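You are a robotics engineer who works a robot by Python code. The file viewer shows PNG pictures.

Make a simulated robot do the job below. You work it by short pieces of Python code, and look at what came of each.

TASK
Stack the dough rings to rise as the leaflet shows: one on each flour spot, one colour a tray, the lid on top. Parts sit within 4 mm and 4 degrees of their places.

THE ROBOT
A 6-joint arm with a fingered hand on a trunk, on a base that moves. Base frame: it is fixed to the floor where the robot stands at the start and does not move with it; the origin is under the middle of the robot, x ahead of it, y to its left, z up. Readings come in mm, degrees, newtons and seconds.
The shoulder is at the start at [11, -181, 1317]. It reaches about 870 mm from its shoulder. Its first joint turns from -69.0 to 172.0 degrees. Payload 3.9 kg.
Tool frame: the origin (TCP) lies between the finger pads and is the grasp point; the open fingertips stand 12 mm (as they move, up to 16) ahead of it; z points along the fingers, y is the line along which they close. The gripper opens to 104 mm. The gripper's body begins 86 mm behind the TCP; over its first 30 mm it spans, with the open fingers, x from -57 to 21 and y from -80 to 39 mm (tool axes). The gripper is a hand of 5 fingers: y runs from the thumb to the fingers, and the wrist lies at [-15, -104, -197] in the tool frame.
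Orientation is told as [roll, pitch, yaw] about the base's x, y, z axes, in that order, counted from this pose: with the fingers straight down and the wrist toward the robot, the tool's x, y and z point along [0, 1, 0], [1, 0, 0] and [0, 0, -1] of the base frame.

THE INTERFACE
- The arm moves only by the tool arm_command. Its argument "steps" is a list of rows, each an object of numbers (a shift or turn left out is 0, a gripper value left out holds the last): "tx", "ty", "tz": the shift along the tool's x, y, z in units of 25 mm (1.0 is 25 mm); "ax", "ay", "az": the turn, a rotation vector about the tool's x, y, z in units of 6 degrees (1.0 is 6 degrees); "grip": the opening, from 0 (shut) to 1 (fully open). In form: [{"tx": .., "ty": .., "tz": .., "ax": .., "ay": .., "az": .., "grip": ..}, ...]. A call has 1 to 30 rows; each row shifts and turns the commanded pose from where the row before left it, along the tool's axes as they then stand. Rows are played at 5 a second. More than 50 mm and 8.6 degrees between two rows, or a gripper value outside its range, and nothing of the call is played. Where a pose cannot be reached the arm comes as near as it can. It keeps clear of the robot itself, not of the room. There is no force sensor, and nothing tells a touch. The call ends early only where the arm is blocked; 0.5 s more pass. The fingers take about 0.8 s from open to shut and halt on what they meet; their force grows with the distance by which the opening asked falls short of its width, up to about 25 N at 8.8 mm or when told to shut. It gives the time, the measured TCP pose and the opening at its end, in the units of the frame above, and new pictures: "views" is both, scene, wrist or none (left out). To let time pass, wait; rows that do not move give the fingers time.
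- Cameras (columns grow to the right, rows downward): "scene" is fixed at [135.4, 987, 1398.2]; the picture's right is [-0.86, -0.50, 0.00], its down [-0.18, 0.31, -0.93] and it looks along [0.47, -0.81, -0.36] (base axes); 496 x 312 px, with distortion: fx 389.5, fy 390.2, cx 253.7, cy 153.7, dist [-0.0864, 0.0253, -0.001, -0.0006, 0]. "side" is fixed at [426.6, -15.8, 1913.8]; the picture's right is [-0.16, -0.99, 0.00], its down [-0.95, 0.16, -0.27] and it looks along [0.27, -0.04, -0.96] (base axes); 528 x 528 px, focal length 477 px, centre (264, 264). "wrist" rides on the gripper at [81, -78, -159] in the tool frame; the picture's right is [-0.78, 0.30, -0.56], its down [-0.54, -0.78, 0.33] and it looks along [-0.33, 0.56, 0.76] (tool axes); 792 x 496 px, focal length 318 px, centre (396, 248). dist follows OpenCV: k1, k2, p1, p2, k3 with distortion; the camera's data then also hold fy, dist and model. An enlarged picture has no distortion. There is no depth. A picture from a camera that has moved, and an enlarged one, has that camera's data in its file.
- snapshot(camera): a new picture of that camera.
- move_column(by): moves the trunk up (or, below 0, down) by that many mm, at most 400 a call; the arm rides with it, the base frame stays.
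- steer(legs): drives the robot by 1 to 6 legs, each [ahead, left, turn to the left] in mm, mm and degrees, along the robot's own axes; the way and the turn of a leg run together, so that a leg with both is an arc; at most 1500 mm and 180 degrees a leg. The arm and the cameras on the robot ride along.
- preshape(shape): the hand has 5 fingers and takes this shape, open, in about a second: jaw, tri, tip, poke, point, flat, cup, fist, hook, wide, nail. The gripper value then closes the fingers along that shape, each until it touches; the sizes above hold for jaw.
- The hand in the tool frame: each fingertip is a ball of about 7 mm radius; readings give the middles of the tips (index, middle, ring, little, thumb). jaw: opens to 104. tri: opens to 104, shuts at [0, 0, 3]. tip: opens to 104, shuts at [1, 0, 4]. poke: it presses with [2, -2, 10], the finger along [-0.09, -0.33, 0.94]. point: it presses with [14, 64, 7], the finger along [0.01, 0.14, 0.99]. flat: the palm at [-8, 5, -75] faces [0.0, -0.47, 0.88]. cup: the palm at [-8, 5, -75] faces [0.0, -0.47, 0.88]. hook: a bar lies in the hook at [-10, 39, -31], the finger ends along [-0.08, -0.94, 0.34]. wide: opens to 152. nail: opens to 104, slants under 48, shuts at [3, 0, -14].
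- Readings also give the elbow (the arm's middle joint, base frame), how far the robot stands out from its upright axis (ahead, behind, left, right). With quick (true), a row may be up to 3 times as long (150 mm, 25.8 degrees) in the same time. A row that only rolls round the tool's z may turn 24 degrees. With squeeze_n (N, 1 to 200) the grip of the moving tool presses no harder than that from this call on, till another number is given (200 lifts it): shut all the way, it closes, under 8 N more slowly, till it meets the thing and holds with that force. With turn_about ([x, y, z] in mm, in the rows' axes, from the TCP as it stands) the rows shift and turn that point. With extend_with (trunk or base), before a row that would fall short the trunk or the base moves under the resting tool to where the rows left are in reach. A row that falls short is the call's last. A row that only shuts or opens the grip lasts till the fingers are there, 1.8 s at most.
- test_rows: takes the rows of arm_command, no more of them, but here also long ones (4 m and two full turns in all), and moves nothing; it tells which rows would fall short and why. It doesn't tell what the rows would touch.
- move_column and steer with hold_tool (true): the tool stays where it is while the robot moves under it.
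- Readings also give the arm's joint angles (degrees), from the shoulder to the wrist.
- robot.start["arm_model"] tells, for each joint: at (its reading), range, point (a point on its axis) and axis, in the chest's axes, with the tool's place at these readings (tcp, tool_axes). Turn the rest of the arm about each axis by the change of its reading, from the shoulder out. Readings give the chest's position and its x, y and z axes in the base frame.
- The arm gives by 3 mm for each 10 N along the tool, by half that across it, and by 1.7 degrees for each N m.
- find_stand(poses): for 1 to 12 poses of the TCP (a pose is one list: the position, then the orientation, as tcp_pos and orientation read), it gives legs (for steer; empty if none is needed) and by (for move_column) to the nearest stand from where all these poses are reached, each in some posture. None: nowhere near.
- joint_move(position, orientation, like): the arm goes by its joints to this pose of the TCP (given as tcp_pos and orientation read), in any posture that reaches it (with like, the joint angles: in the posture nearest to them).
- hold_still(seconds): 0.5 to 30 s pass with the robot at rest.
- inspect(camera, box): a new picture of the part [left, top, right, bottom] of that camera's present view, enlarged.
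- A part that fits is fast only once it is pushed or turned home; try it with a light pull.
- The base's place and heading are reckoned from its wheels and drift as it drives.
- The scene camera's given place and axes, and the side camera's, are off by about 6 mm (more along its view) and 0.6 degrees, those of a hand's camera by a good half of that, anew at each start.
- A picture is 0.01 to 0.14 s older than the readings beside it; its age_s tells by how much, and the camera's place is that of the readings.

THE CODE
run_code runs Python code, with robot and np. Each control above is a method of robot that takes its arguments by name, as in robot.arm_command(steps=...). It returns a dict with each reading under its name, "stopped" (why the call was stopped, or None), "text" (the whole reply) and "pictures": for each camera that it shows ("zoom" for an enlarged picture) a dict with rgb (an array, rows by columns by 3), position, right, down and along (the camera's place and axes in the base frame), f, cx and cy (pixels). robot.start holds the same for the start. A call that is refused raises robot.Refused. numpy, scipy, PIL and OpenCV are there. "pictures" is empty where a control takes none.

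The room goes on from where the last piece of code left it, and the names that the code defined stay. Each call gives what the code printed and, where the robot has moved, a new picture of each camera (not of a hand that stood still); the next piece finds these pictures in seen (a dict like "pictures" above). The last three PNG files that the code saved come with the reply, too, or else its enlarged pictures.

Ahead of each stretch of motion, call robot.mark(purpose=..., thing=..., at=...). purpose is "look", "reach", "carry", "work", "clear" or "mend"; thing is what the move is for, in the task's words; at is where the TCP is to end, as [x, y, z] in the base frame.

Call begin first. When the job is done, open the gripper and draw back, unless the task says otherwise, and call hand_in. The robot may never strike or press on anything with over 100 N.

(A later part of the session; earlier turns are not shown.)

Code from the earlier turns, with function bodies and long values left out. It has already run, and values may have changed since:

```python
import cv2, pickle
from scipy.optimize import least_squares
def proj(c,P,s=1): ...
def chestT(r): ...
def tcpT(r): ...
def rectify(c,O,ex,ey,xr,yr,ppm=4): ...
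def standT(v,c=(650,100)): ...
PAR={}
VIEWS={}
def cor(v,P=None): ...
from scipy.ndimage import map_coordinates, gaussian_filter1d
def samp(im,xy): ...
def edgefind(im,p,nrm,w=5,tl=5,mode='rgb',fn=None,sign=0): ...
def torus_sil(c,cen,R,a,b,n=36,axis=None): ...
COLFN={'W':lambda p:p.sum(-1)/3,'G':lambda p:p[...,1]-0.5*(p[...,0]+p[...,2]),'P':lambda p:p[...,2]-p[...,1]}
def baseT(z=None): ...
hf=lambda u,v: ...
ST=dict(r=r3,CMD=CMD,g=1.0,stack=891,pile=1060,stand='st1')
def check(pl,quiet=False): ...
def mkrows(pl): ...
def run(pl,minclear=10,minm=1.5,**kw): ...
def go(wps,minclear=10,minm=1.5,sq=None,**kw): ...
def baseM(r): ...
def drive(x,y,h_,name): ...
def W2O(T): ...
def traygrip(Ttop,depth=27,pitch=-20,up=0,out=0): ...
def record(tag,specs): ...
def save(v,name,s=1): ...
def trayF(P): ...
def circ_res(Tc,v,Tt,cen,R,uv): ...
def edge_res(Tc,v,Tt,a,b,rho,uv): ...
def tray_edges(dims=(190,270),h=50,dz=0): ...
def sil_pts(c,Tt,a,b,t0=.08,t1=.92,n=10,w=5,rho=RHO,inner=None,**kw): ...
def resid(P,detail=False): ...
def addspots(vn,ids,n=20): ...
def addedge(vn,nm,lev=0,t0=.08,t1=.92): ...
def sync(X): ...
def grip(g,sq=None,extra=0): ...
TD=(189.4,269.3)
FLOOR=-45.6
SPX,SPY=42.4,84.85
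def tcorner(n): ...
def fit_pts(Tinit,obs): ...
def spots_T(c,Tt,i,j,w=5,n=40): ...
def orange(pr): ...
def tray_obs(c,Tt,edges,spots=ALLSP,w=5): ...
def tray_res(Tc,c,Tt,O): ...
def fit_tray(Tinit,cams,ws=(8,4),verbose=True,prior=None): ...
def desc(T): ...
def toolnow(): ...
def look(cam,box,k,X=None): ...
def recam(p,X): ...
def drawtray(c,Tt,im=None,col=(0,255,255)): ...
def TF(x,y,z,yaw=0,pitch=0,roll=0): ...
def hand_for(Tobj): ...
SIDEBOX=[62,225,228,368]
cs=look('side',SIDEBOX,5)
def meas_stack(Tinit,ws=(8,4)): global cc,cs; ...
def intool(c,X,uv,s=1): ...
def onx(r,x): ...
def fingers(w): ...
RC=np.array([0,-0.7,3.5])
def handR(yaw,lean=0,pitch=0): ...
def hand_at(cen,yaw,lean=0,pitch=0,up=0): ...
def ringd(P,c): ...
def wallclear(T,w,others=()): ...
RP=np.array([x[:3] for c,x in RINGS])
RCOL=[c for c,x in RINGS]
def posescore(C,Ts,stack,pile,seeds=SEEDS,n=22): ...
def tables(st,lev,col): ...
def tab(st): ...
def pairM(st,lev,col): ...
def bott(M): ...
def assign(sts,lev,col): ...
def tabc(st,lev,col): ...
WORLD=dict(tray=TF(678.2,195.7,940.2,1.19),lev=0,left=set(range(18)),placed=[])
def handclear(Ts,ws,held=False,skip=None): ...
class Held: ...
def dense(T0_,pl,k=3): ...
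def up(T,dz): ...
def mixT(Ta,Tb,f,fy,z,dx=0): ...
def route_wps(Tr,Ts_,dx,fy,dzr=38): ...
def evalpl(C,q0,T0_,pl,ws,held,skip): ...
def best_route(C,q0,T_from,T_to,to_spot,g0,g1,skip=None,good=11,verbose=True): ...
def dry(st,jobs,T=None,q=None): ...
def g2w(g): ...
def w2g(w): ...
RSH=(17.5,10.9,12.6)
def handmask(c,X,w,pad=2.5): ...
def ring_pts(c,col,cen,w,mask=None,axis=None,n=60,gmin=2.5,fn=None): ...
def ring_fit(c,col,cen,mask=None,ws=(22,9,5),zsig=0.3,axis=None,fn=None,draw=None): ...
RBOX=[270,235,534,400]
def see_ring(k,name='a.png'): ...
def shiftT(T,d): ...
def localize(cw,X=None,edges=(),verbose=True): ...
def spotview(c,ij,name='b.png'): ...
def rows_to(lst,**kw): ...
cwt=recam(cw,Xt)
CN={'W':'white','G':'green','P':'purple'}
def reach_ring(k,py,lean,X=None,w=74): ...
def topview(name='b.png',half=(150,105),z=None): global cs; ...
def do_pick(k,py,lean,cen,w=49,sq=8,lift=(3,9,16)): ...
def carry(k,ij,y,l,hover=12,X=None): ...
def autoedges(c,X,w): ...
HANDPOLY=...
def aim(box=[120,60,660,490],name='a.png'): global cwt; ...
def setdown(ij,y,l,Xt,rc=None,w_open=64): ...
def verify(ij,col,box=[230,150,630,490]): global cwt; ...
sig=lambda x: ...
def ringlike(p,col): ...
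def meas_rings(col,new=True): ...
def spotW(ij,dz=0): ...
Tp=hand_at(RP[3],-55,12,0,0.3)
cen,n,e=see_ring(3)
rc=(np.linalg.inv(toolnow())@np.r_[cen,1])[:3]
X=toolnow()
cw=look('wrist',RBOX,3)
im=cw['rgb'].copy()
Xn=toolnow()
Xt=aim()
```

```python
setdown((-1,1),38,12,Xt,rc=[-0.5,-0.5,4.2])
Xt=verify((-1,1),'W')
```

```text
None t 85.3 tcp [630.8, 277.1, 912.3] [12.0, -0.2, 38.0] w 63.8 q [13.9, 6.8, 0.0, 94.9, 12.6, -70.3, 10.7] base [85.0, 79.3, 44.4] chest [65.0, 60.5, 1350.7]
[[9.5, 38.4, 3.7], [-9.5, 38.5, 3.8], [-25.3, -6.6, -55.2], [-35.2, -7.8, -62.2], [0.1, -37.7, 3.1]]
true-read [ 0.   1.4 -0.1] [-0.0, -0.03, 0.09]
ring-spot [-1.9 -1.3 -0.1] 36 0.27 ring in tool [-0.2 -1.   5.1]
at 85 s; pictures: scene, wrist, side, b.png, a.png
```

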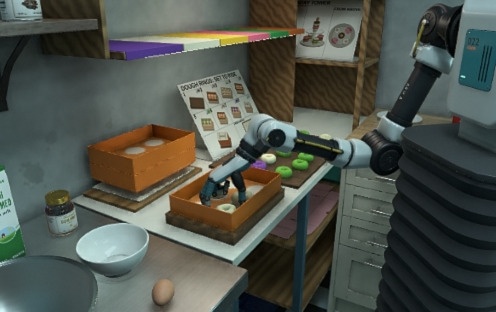

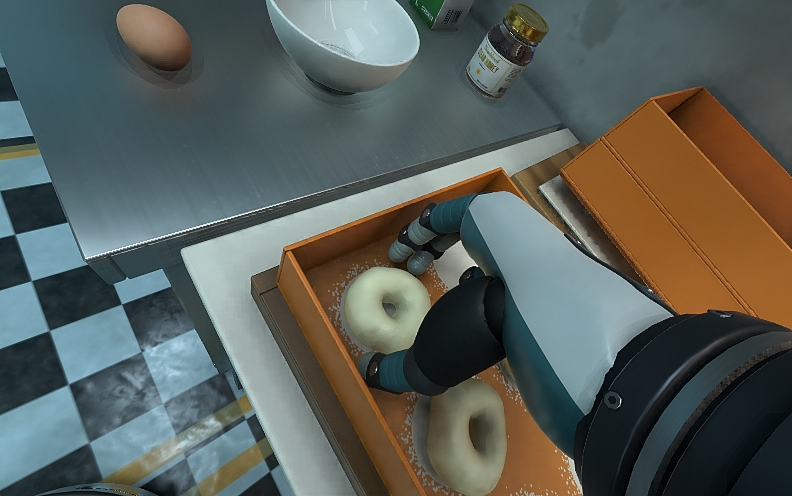

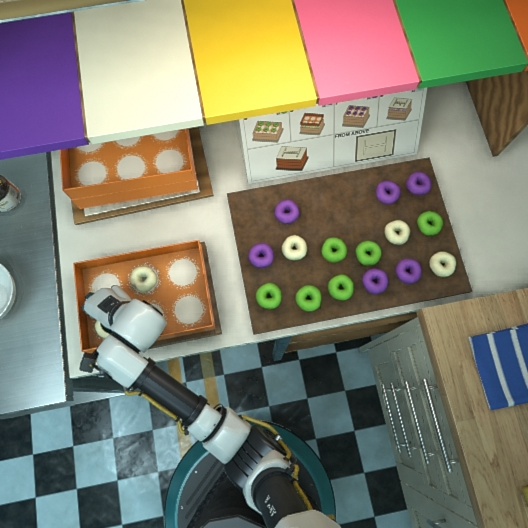

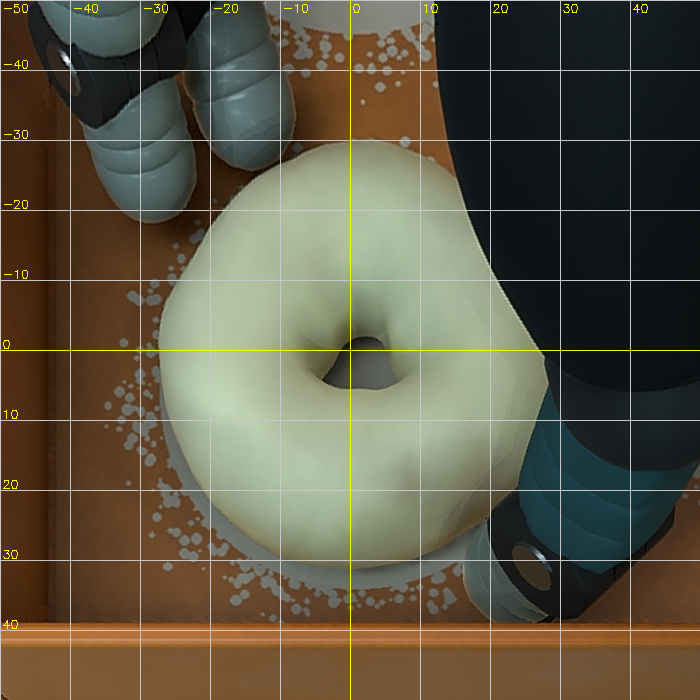

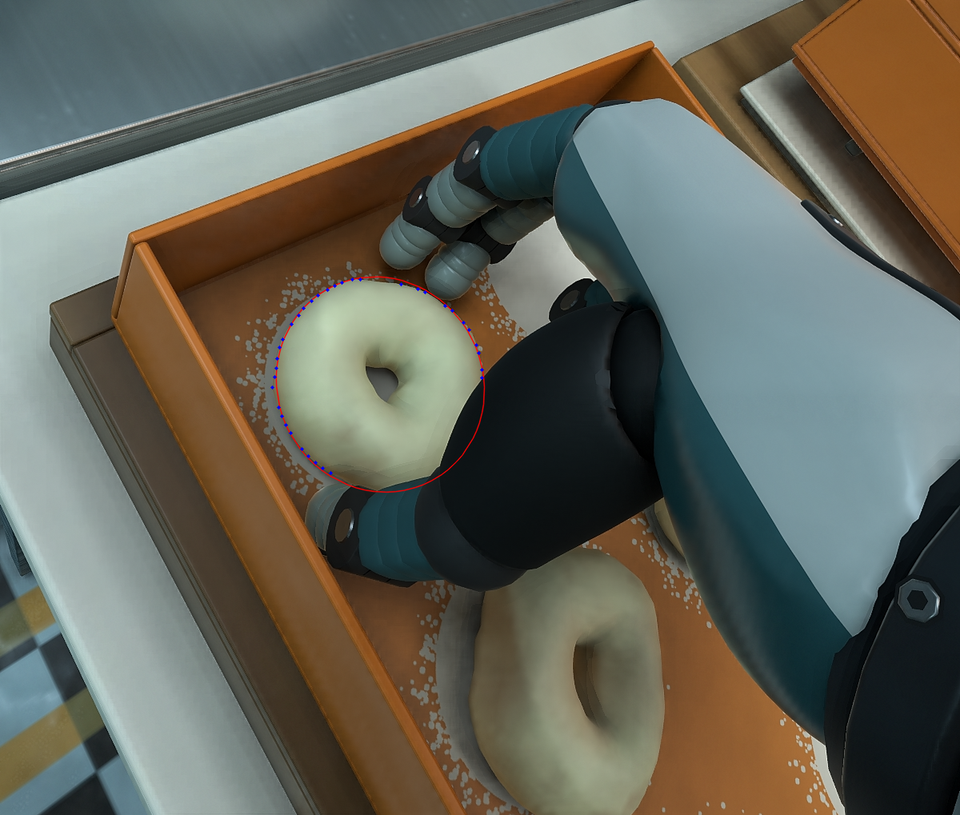

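```python
def reach_ring(k,py,lean,X=None,w=72):
    global rc
    X=toolnow() if X is None else X;Tp=hand_at(RP[k],py,lean);S=standT(PAR[ST['stand']])
    robot.mark(purpose='reach',thing=CN[RCOL[k]]+' dough ring',at=[float(a) for a in Tp[:3,3]])
    pl,Q,s=best_route(S@chestT(ST['r']),np.array(ST['r']['joint angles']),X,up(Tp,0.5),False,ST['g'],w2g(w),k);assert s>0.5,s
    ST['CMD']=W2O(X);run([(W2O(T),g) for T,g in pl],minm=0.5);print(ST['r']['fingertips'])
    cen,n,e=see_ring(k);rc=(np.linalg.inv(toolnow())@np.r_[cen,1])[:3];print('ring in tool',rc);return cen
print(posescore(chestT(ST['r']),[hand_at(RP[7],y,12) for y in (-60,-50,-40,-30)],941,1010)[0])
cen=reach_ring(7,-55,12,Xt)
WORLD['placed'].append((-1,1));meas_rings('W')
save(look('scene',[180,160,262,212],6),'c.png',2)
```

```text
[25.5 25.5 25.5 22.7]
  route 12.0 (0, np.float64(0.35), {'m': 14, 'sg': 38, 'c': 37, 'hc': np.float64(5.5), 'dq': 12, 'n': 17})
rows 17 ikerr 0.0 margin 14.0 sig 38.0 clear (37, 'stack', 6) dq 12.0 qend [-18.  51.  91.  11. -73. 116.]
None t 89.1 tcp [736.8, -144.2, 887.8] [12.0, 0.3, -54.8] w 69.4 q [-18.7, 52.2, 0.0, 92.3, 11.2, -73.7, 117.0] base [85.0, 79.3, 44.4] chest [66.3, 57.7, 1351.7]
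cmd-meas [ 1.7  0.8 -0.1] [-0.3, 0.0, -0.05]
[[9.0, 42.5, 4.1], [-8.2, 41.6, 4.5], [-25.3, -6.6, -55.2], [-35.2, -7.8, -62.2], [0.1, -43.2, 3.0]]
ring 7 seen-known [-0.2  0.5  0.2] 40 0.42
ring in tool [ 1.9 -0.9  4.3]
(-1, 0) off x -1.0 y 0.4  |1.1|  (to base 0.9)  size 42.9 x 65.8
(1, 0) off x -1.3 y -1.3  |1.9|  (to base 2.5)  size 55.2 x 61.6
(-1, 1) off x -2.1 y -1.7  |2.7|  (to base 2.2)  size 57.7 x 59.4
at 89 s; pictures: scene, wrist, side, a.png, b.png, c.png
```

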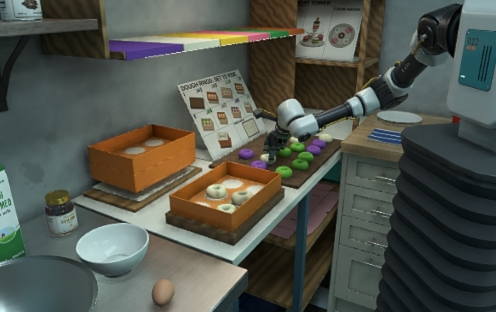

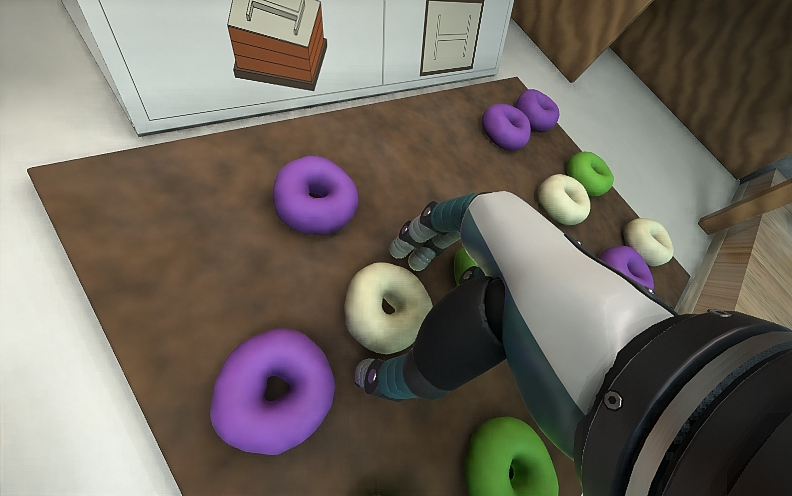

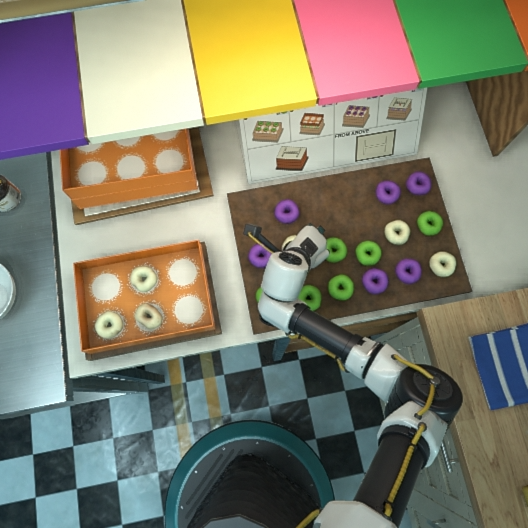

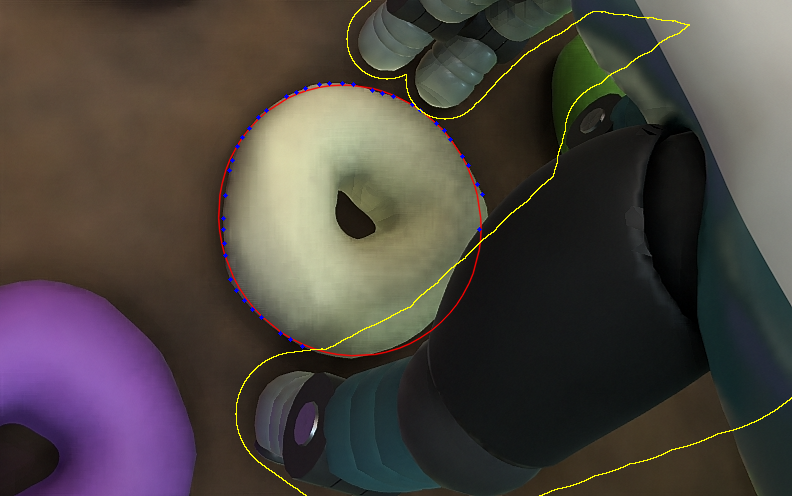

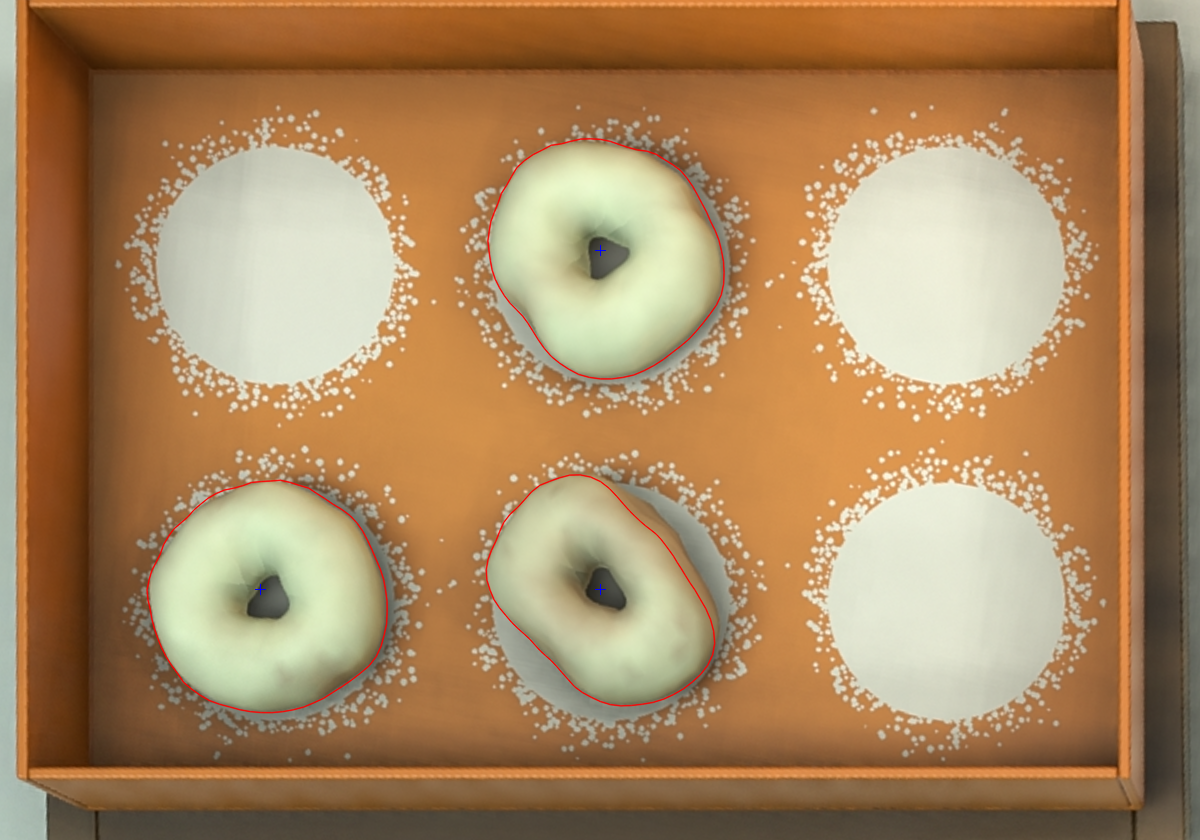

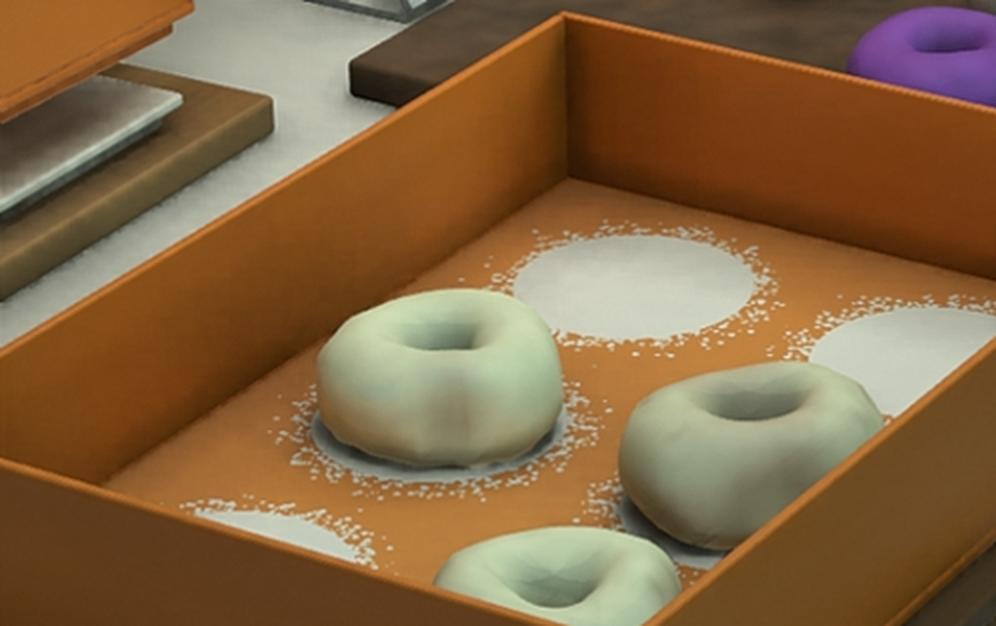

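```python
cc=look('scene',[180,160,262,212],6);cs=look('side',SIDEBOX,5)
def ring3d(cams,col,cen,shape=RSH,free_shape=True,ws=(8,5)):
    x=np.r_[cen,shape];ims=[c['rgb'].copy() for c in cams]
    for w in ws:
        O=[]
        for c in cams:
            P,N,_=torus_sil(c,x[:3],*x[3:],n=60);o=[]
            for k in range(60):
                q,g=edgefind(c['rgb'],P[k],N[k],w,2,fn=(lambda p:p[...,1]+60*ringlike(p,col)) if col=='W' else COLFN[col],sign=-1)
                if q is not None and g>2.5:o.append((k,q@N[k],*q))
            O.append(np.array(o))
        f=lambda y:np.concatenate([(torus_sil(c,y[:3],*y[3:],n=60)[2][o[:,0].astype(int)]-o[:,1])*np.linalg.norm(c['position']-y[:3])/c['f'] for c,o in zip(cams,O)]+[(y[3:]-shape)*np.array([.3,.6,.3])*(1 if free_shape else 50)])
        x=least_squares(f,x,loss='cauchy',f_scale=.6,diff_step=1e-4).x
    for c,im,o in zip(cams,ims,O):
        cv2.polylines(im,[(torus_sil(c,x[:3],*x[3:],n=60)[0]*16-8).astype(np.int32)],True,(255,0,0),1,cv2.LINE_AA,4)
        for p in o[:,2:]:cv2.circle(im,(int(p[0]),int(p[1])),1,(0,0,255),-1)
    return x,ims
s0=(WORLD['tray']@[SPX,0,FLOOR+12.7,1])[:3]
x,ims=ring3d([cs,cc],'W',s0+[-1,-1,0]);print(x[:3]-s0,x[3:]);save(ims[0],'a.png',1.4);save(ims[1],'b.png',2)
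for k in (6,8,12,13):
    x,_=ring3d([cor(VIEWS['side0']),cor(VIEWS['scene0'])],RCOL[k],RP[k]);print(k,x[:3]-RP[k],x[3:],'above board',x[2]-PAR['board'][3])
```

```text
[-1.3 -0.4 -1.4] [18.4 10.9 13.2]
6 [0.1 0.7 0.5] [17.4 10.9 12.4] above board 13.584361734295271
8 [0.  1.  0.8] [17.5 11.1 12. ] above board 13.88340210175977
12 [0.2 0.7 0.4] [17.3 11.  12.4] above board 13.509959626558384
13 [0.1 0.5 0. ] [17.8 10.7 12.1] above board 13.164970530731011
at 89 s; pictures: a.png, b.png
```

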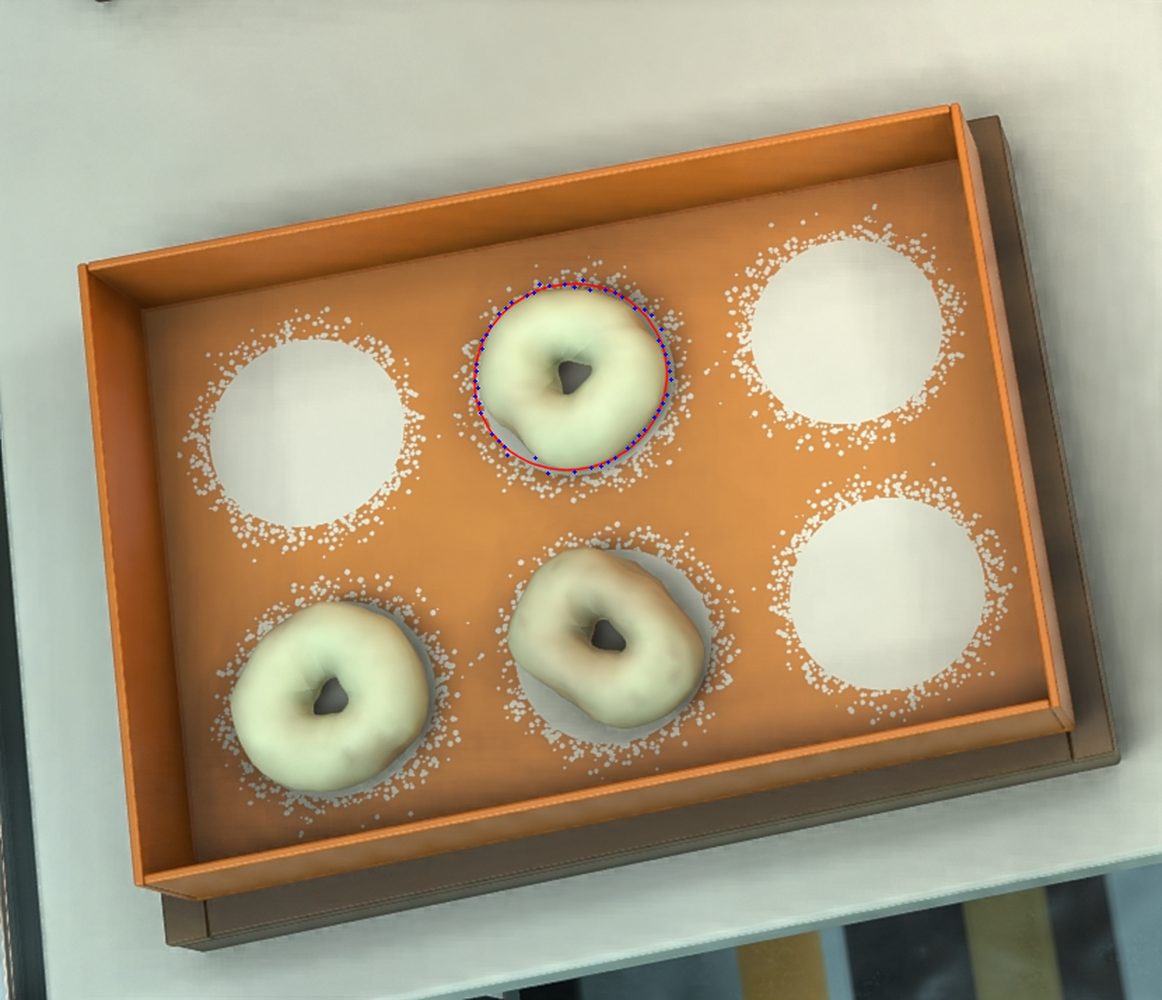

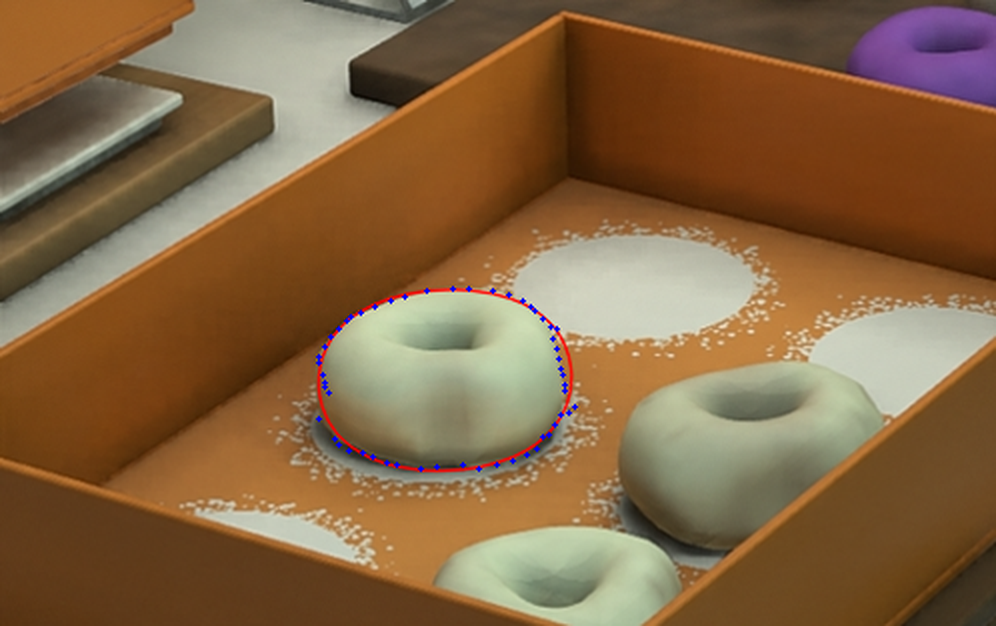

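```python
def pick_carry(k,ij,y,l,hover=7,w=53):
    global rcp
    X=toolnow();rcp=np.array([0.7*rc[0],-0.6+0.3*(rc[1]+0.6),rc[2]]);Tt=hand_at(spotW(ij),y,l);Tt[:3,3]-=Tt[:3,:3]@(rcp-RC)
    robot.mark(purpose='carry',thing=CN[RCOL[k]]+' dough ring onto its flour spot',at=[float(a) for a in Tt[:3,3]])
    WORLD['left'].discard(k);S=standT(PAR[ST['stand']]);g=w2g(w)
    pl,Q,s=best_route(S@chestT(ST['r']),np.array(ST['r']['joint angles']),X,up(Tt,hover),True,g,g,k);assert s>1.5,s
    pl=[(X,w2g(62)),(X,g),(X,g),(X,g)]+pl
    ST['CMD']=W2O(X);run([(W2O(T),g) for T,g in pl],squeeze_n=8);print(ST['r']['fingertips'])
    Xt=aim();print('ring-spot',(Xt@np.r_[rcp,1])[:3]-spotW(ij));return Xt
def setdown(ij,y,l,Xt,rc_,w_open=64,dead=0.9):
    sync(Xt);off=(Xt@np.r_[rc_,1])[:3]-spotW(ij);d=-off.copy();n=np.linalg.norm(off[:2])
    d[:2]*=0 if n<dead else (1-0.4/n);Tt=shiftT(Xt,d);w=g2w(ST['g']);h0=off[2]
    rows_to([(up(Tt,h0*0.45),w),(Tt,w),(Tt,w)])
    return Tt
def release(w_open=64):
    X=standT(PAR[ST['stand']])@ST['CMD'];w=g2w(ST['g']);rows_to([(X,(w+w_open)/2+1),(X,w_open)])
Xt=pick_carry(7,(1,1),-47,12)
```

```text
route 10.1 (0, 0.0, {'m': 10, 'sg': 43, 'c': 26, 'hc': np.float64(10.1), 'dq': 9, 'n': 15})
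rows 19 ikerr 0.0 margin 10.0 sig 43.0 clear (26, 'stack', 6) dq 9.0 qend [ 37.  -4.  52. -41. -82. 101.]
None t 93.9 tcp [716.8, 280.9, 915.9] [11.9, -0.4, -47.2] w 43.9 q [37.0, -4.1, 0.0, 51.7, -41.9, -81.8, 101.2] base [85.0, 79.3, 44.4] chest [65.5, 61.9, 1350.6]
cmd-meas [-1.8 -0.5  2.3] [0.47, 0.1, -0.3]
[[8.3, 28.8, 4.0], [-8.1, 28.9, 4.4], [-24.5, -6.9, -57.1], [-36.9, -8.1, -62.9], [0.9, -30.9, 3.6]]
   wrist [('topB', 10, -0.0, 0.1), ('topB', 10, -0.0, 0.0), ('topR', 10, -0.0, 0.0)]
   sd [0.51, 2.27, 1.11, 0.14, 0.12, 0.07]
true-read [ 0.5  0.2 -0.2] [-0.02, 0.01, 0.06]
ring-spot [2.3 0.7 4.4]
at 94 s; pictures: scene, wrist, side, a.png
```

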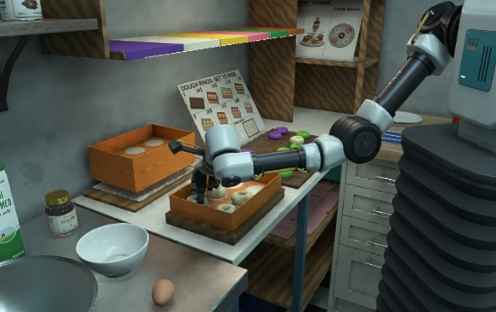

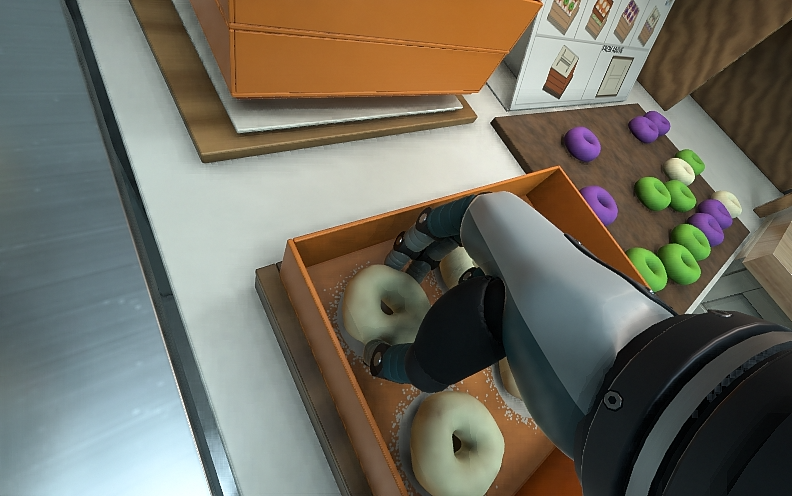

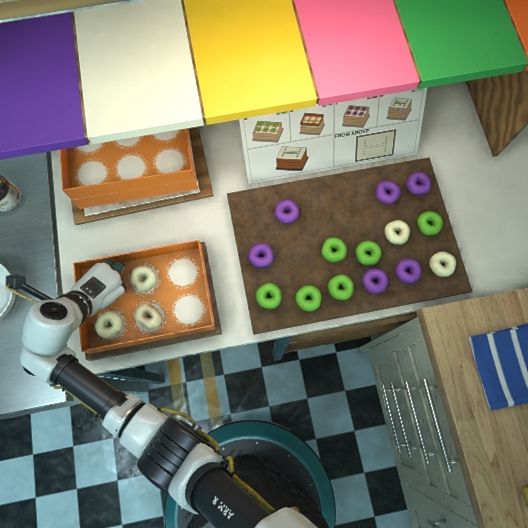

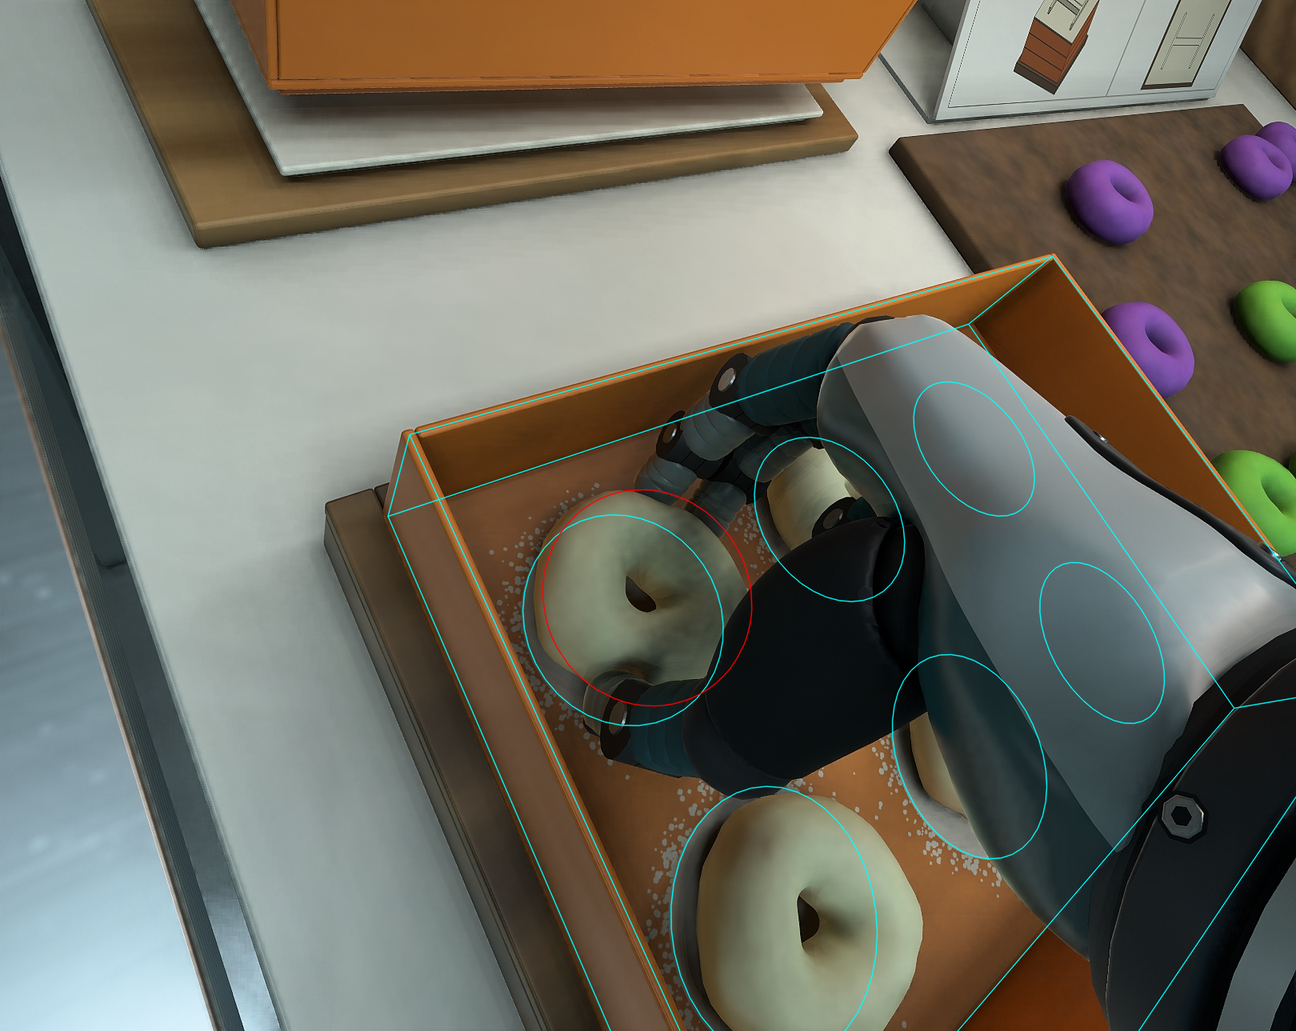

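```python
def autoedges(c,X,w):
    T=WORLD['tray'];o=(np.linalg.inv(T)@np.r_[c['position'],1])[:3];E=tray_edges(TD,50);out=[];H,Wd=c['rgb'].shape[:2]
    fr=dict(B=o[0]>95,F=o[0]<-95,L=o[1]>135,R=o[1]<-135)
    cand=[('top'+k,not fr[k]) for k in 'BFLR']+[('v'+a+b,fr[a]!=fr[b]) for a in 'FB' for b in 'LR']
    for nm,ok in cand:
        if not ok:continue
        a,b=E[nm];ts=np.linspace(.05,.95,37) if nm[0]=='t' else np.linspace(.15,.85,11);P=(a+ts[:,None]*(b-a))@T[:3,:3].T+T[:3,3];dep=(P-c['position'])@c['along'];uv=proj(c,P)
        u=(uv[:,0]-c['cx'])/c['f']*318.5+396;v=(uv[:,1]-c['cy'])/c['f']*318.5+248
        vis=(dep>30)&(uv[:,0]>20)&(uv[:,0]<Wd-20)&(uv[:,1]>20)&(uv[:,1]<H-20)&np.array([cv2.pointPolygonTest(HANDPOLY,(float(x),float(y)),False)<0 for x,y in zip(u,v)])
        i=0
        while i<len(ts):
            if vis[i]:
                j=i
                while j+1<len(ts) and vis[j+1]:j+=1
                if j-i>=4:out.append((nm,ts[i],ts[j]))
                i=j
            i+=1
    return out
X=toolnow();cw=recam(cwt,X);Xt=localize(cw,X,autoedges(cw,X,45));print('ring-spot',(Xt@np.r_[rcp,1])[:3]-spotW((1,1)))
setdown((1,1),-47,12,Xt,rcp)
Xt=aim(box=[230,150,630,490]);off=(Xt@np.r_[rcp,1])[:3]-spotW((1,1));print('ring-spot',off)
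if np.linalg.norm(off[:2])<1.6: release()
```

```text
wrist [('topB', 10, -0.0, 0.1), ('topB', 10, -0.0, 0.0), ('topR', 10, -0.0, 0.0), ('vBL', 10, 0.0, 0.2)]
   sd [0.19, 0.12, 0.36, 0.13, 0.12, 0.07]
true-read [ 0.6 -0.4 -0.6] [-0.02, 0.02, 0.06]
ring-spot [2.4 0.  4.1]
None t 94.8 tcp [715.5, 279.9, 913.5] [11.9, -0.4, -47.2] w 43.9 q [36.6, -4.2, 0.0, 51.6, -42.0, -81.5, 101.5] base [85.0, 79.3, 44.4] chest [65.4, 61.9, 1350.6]
[[8.3, 28.8, 4.0], [-8.1, 28.9, 4.4], [-24.5, -6.9, -57.1], [-36.9, -8.1, -62.9], [0.9, -30.9, 3.6]]
   wrist [('topB', 10, -0.0, 0.1), ('topB', 10, -0.0, 0.0), ('topR', 10, -0.0, 0.1), ('vBL', 10, -0.1, 0.2)]
   sd [0.21, 0.12, 0.38, 0.13, 0.13, 0.07]
true-read [-0.1  0.3 -1.5] [-0.03, 0.02, 0.08]
ring-spot [ 0.4 -0.3  0.7]
None t 96.2 tcp [715.7, 279.9, 913.8] [11.9, -0.4, -47.2] w 62.0 q [36.6, -4.2, 0.0, 51.6, -42.0, -81.5, 101.5] base [85.0, 79.3, 44.4] chest [65.4, 61.9, 1350.6]
[[9.1, 37.6, 3.9], [-8.4, 37.3, 4.2], [-25.7, -7.0, -55.2], [-37.5, -7.7, -62.1], [0.0, -39.3, 3.5]]
at 96 s; pictures: scene, wrist, side, a.png
```

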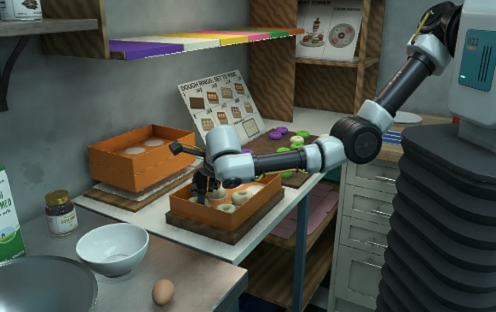

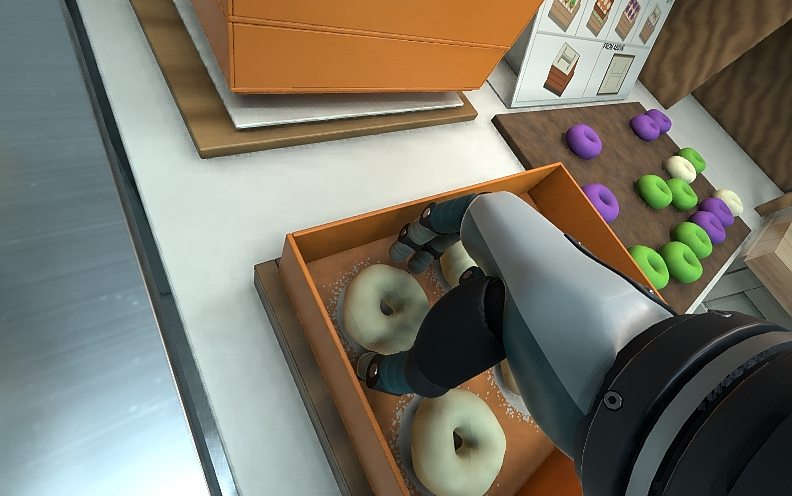

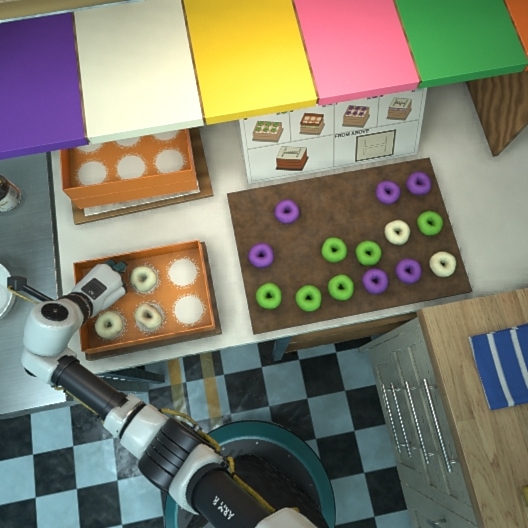

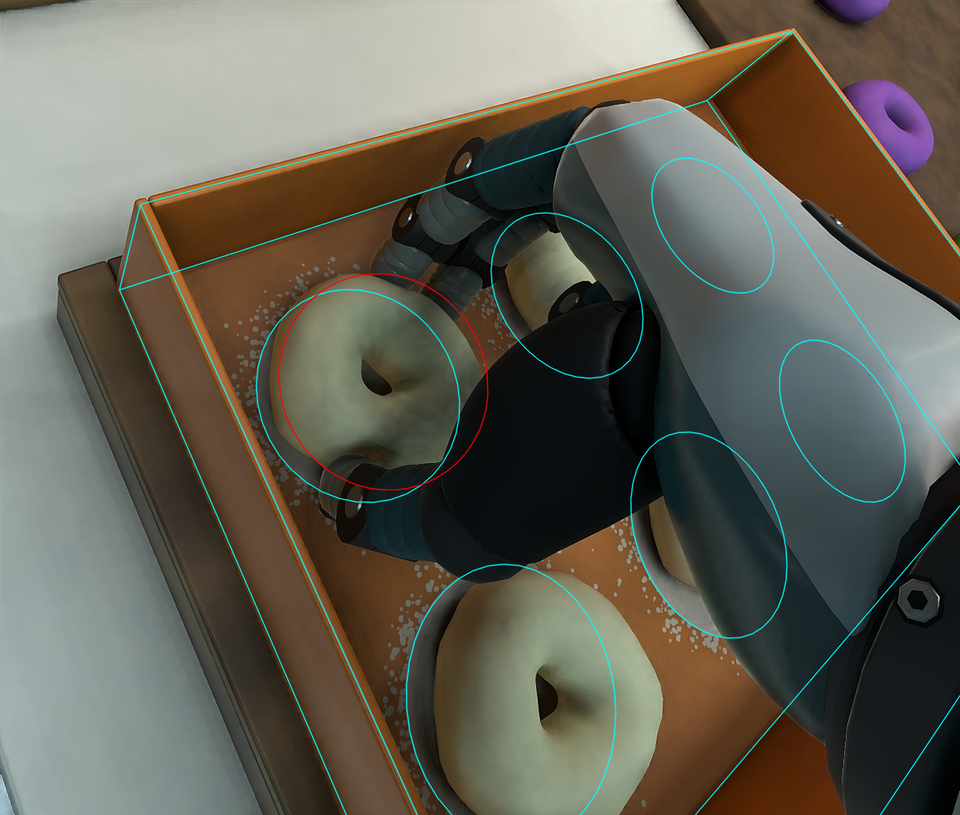

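```python
import inspect as _insp
print(ST['r']['text'][:1500]);print(PAR['st3'],Xt)
s=robot.snapshot(camera='scene')['pictures']['scene'];save(s['rgb'],'a.png',2)
s=robot.snapshot(camera='side')['pictures']['side'];save(s['rgb'],'b.png',2)
```

```text
time_s: 96.2
tcp_pos: [715.7, 279.9, 913.8]
orientation: [11.9, -0.4, -47.2]
gripper_width: 62.0
shape: tri
fingertips: [[9.1, 37.6, 3.9], [-8.4, 37.3, 4.2], [-25.7, -7.0, -55.2], [-37.5, -7.7, -62.1], [0.0, -39.3, 3.5]]
joint angles: [36.6, -4.2, 0.0, 51.6, -42.0, -81.5, 101.5]
elbow: [358.6, 132.7, 1104.6]
joints allow a turn about the tool's z of: [30.0, -180.0]
trunk travel left (down, up): [-455.0, 2.0]
robot x, y, heading: [85.0, 79.3, 44.4]
stands out: [607.0, 308.0, 293.0, 367.0]
chest position: [65.4, 61.9, 1350.6]
chest axes: [[0.7173, 0.6967, -0.0016], [-0.6967, 0.7173, 0.0019], [0.0025, -0.0003, 1.0]]
[ 1.6 -0.6 -0.2] [[  0.7   0.7   0.2 717.6]
 [  0.7  -0.7   0.1 279.4]
 [  0.2   0.   -1.  912. ]
 [  0.    0.    0.    1. ]]
at 96 s; pictures: a.png, b.png
```

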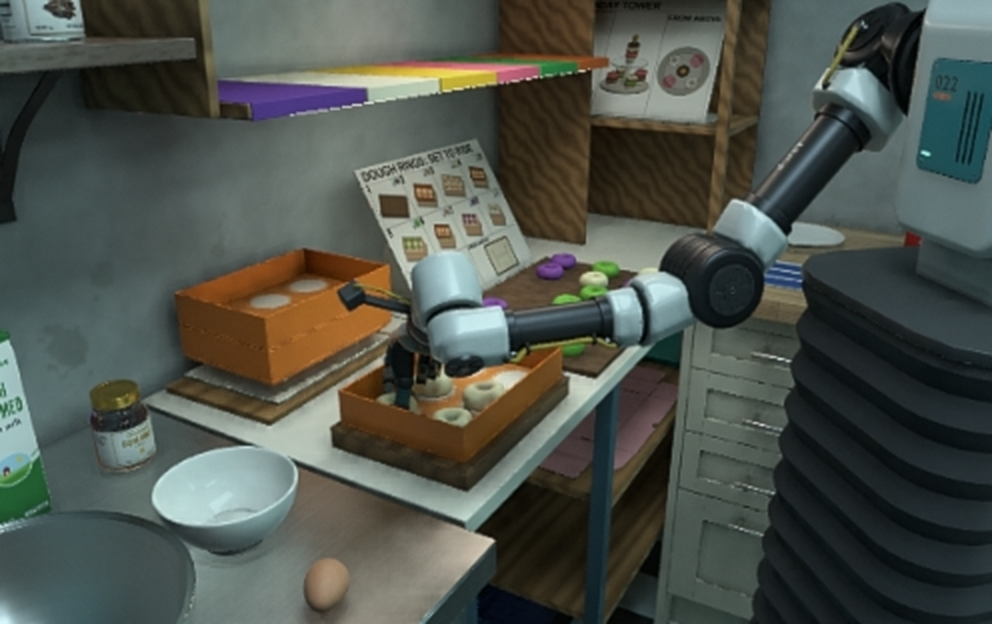

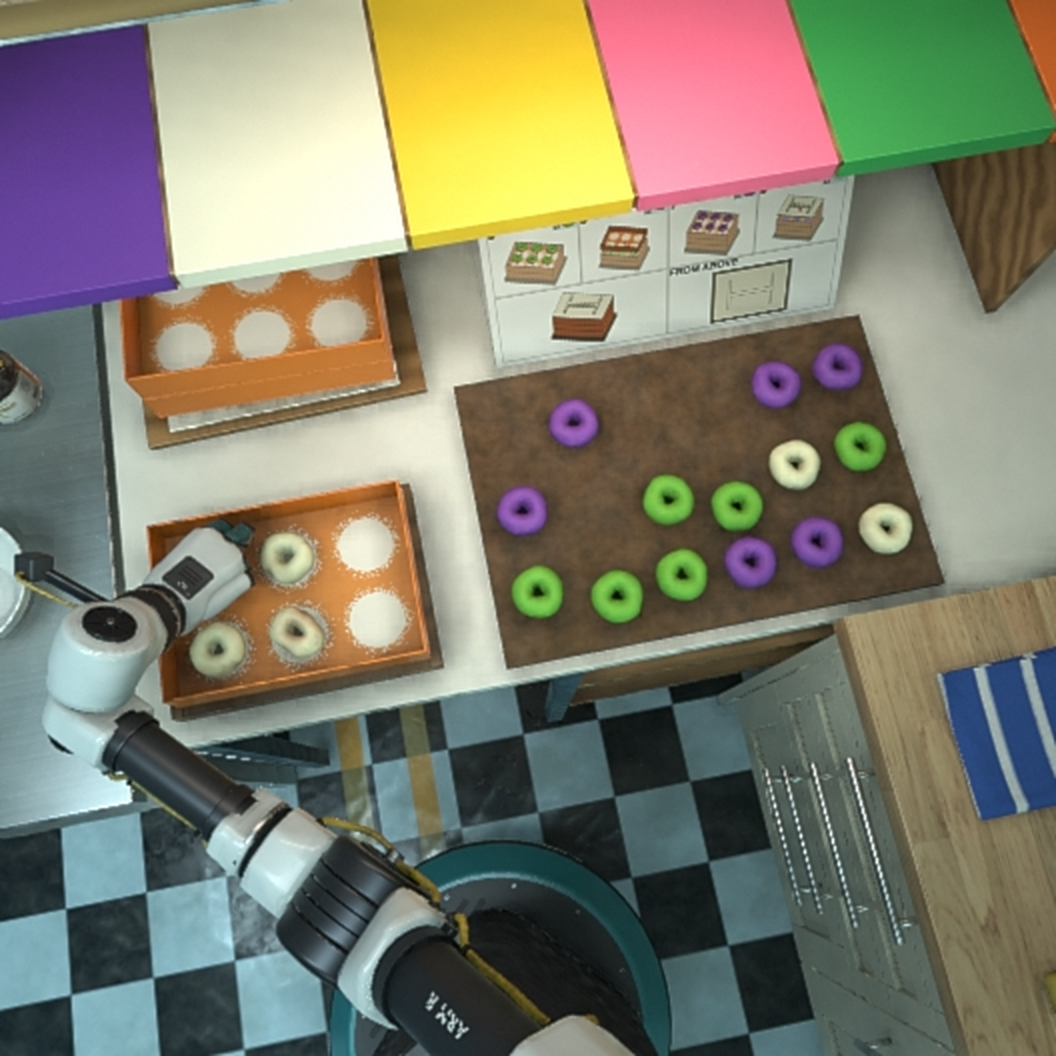

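```python
Tp=hand_at(RP[17],-65,-18)
robot.mark(purpose='reach',thing='white dough ring',at=[float(a) for a in Tp[:3,3]])
sync(Xt)
go([(W2O(up(Xt,62)),ST['g'])],v=28)
WORLD['placed'].append((1,1))
drive(85,80,32,'st4');ST['CMD']=tcpT(ST['r'])
meas_rings('W')
```

```text
rows 4 ikerr 0.0 margin 10.0 sig 81.0 clear (34, 'stack', 6) dq 4.0 qend [ 38.  -4.  61. -41. -89.  95.]
None t 97.6 tcp [715.5, 280.4, 973.0] [11.9, -0.4, -47.2] w 62.0 q [37.8, -4.5, 0.0, 61.0, -41.7, -89.6, 94.6] base [85.0, 79.3, 44.4] chest [65.3, 61.9, 1350.6]
cmd-meas [-0.1 -0.2  1. ] [0.01, -0.03, -0.08]
None t 98.9 tcp [743.0, 138.3, 973.3] [11.9, -0.3, -59.7] w 62.1 q [37.9, -4.6, 0.0, 60.8, -41.7, -89.5, 94.7] base [83.9, 85.0, 31.4] chest [60.2, 67.6, 1350.8]
cmd-meas [0.3 0.7 0.7]
(-1, 0) off x -1.2 y 0.6  |1.3|  (to base 1.2)  size 42.5 x 66.1
(1, 0) off x -6.4 y -1.9  |6.7|  (to base 6.9)  size 39.5 x 53.4
(-1, 1) off x 0.0 y 0.0  |0.0|  (to base 0.9)  size 38.0 x 38.0
(1, 1) off x 0.0 y 0.0  |0.0|  (to base 1.3)  size 38.0 x 38.0
at 99 s; pictures: scene, wrist, side, b.png
```

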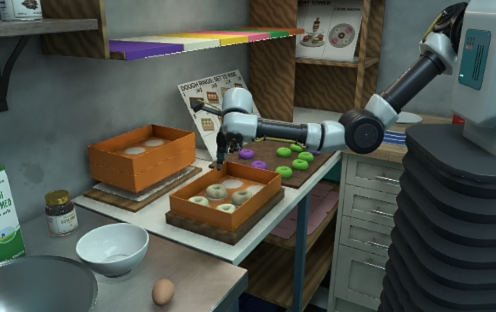

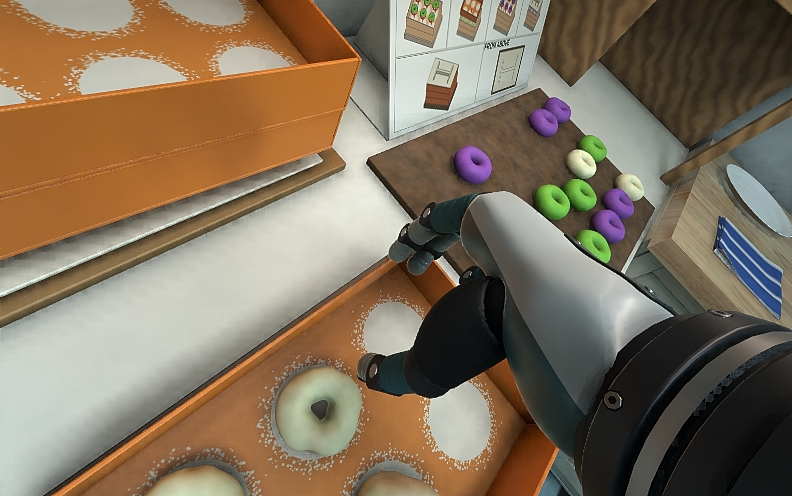

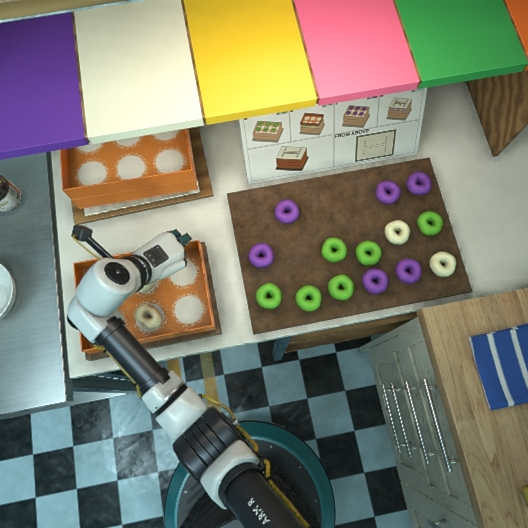

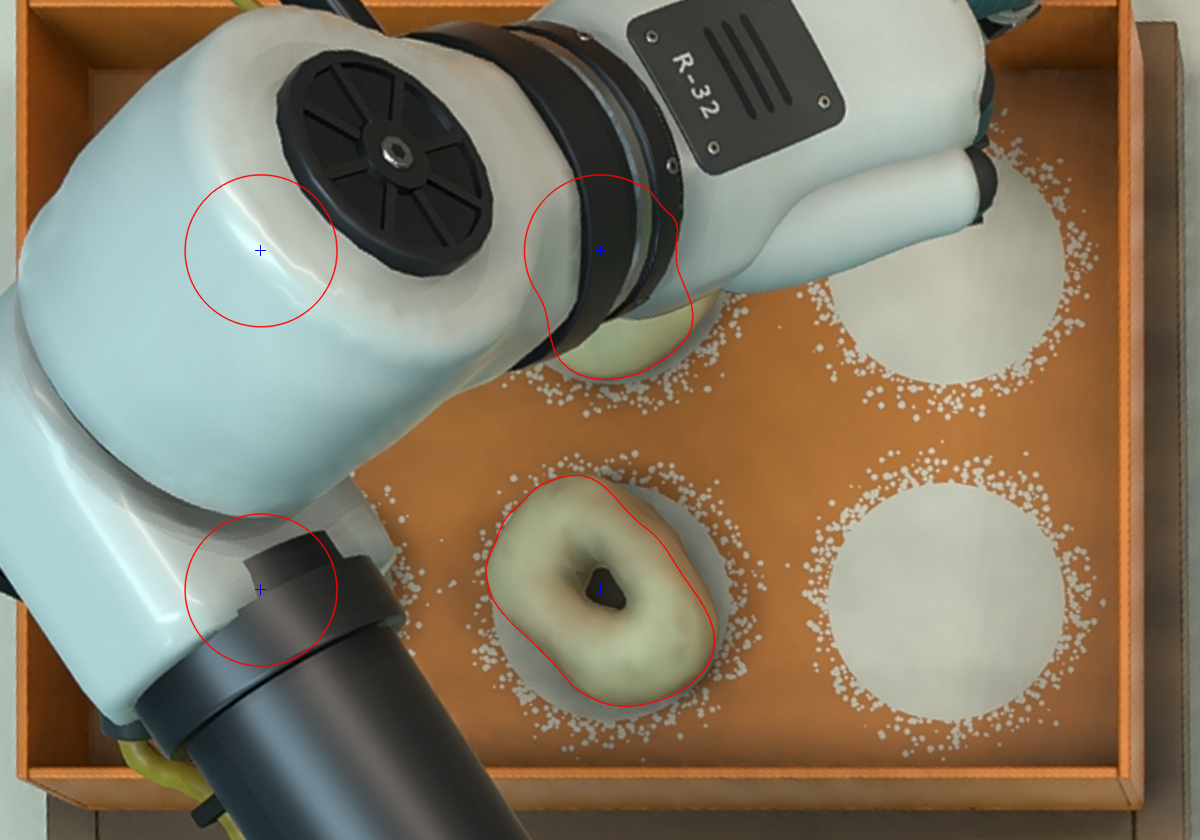

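```python
X=toolnow();cw=look('wrist',[60,180,600,496],3)
ed=autoedges(cw,X,62);print(ed)
Xt=localize(cw,X,ed);cwt=recam(cw,Xt);save(drawtray(cwt,WORLD['tray']),'a.png',0.8)
# far rings check
c=look('wrist',[430,80,680,280],4,Xt);im=c['rgb'].copy()
for k in (1,4,5,11,10,17,8,9):
    cen,n,e=ring_fit(c,RCOL[k],RP[k],np.zeros(im.shape[:2],np.uint8),draw=im);print(k,(cen-RP[k]).round(1),n,round(e,2))
save(im,'b.png')
```

```text
[('topB', np.float64(0.25), np.float64(0.875))]
   wrist [('topB', 10, -0.0, 0.1), ((-1, -1), 18, 0.1, 0.3), ((1, -1), 13, 0.1, 0.2)]
   sd [0.09, 0.18, 0.42, 0.16, 0.12, 0.05]
true-read [-0.1  1.1 -0.4] [-0.02, -0.07, 0.01]
1 [0.6 1.  0.4] 60 0.24
4 [-0.1 -0.3  0. ] 58 0.35
5 [ 1.3 -2.3  0.2] 48 0.32
11 [0.2 4.2 2. ] 49 0.22
10 [-0.  -1.1  0.1] 55 0.26
17 [-0.3  0.4 -0.1] 50 0.36
8 [0.5 0.4 0.2] 60 0.28
9 [0.6 5.1 2.6] 51 0.26
at 99 s; pictures: a.png, b.png
```

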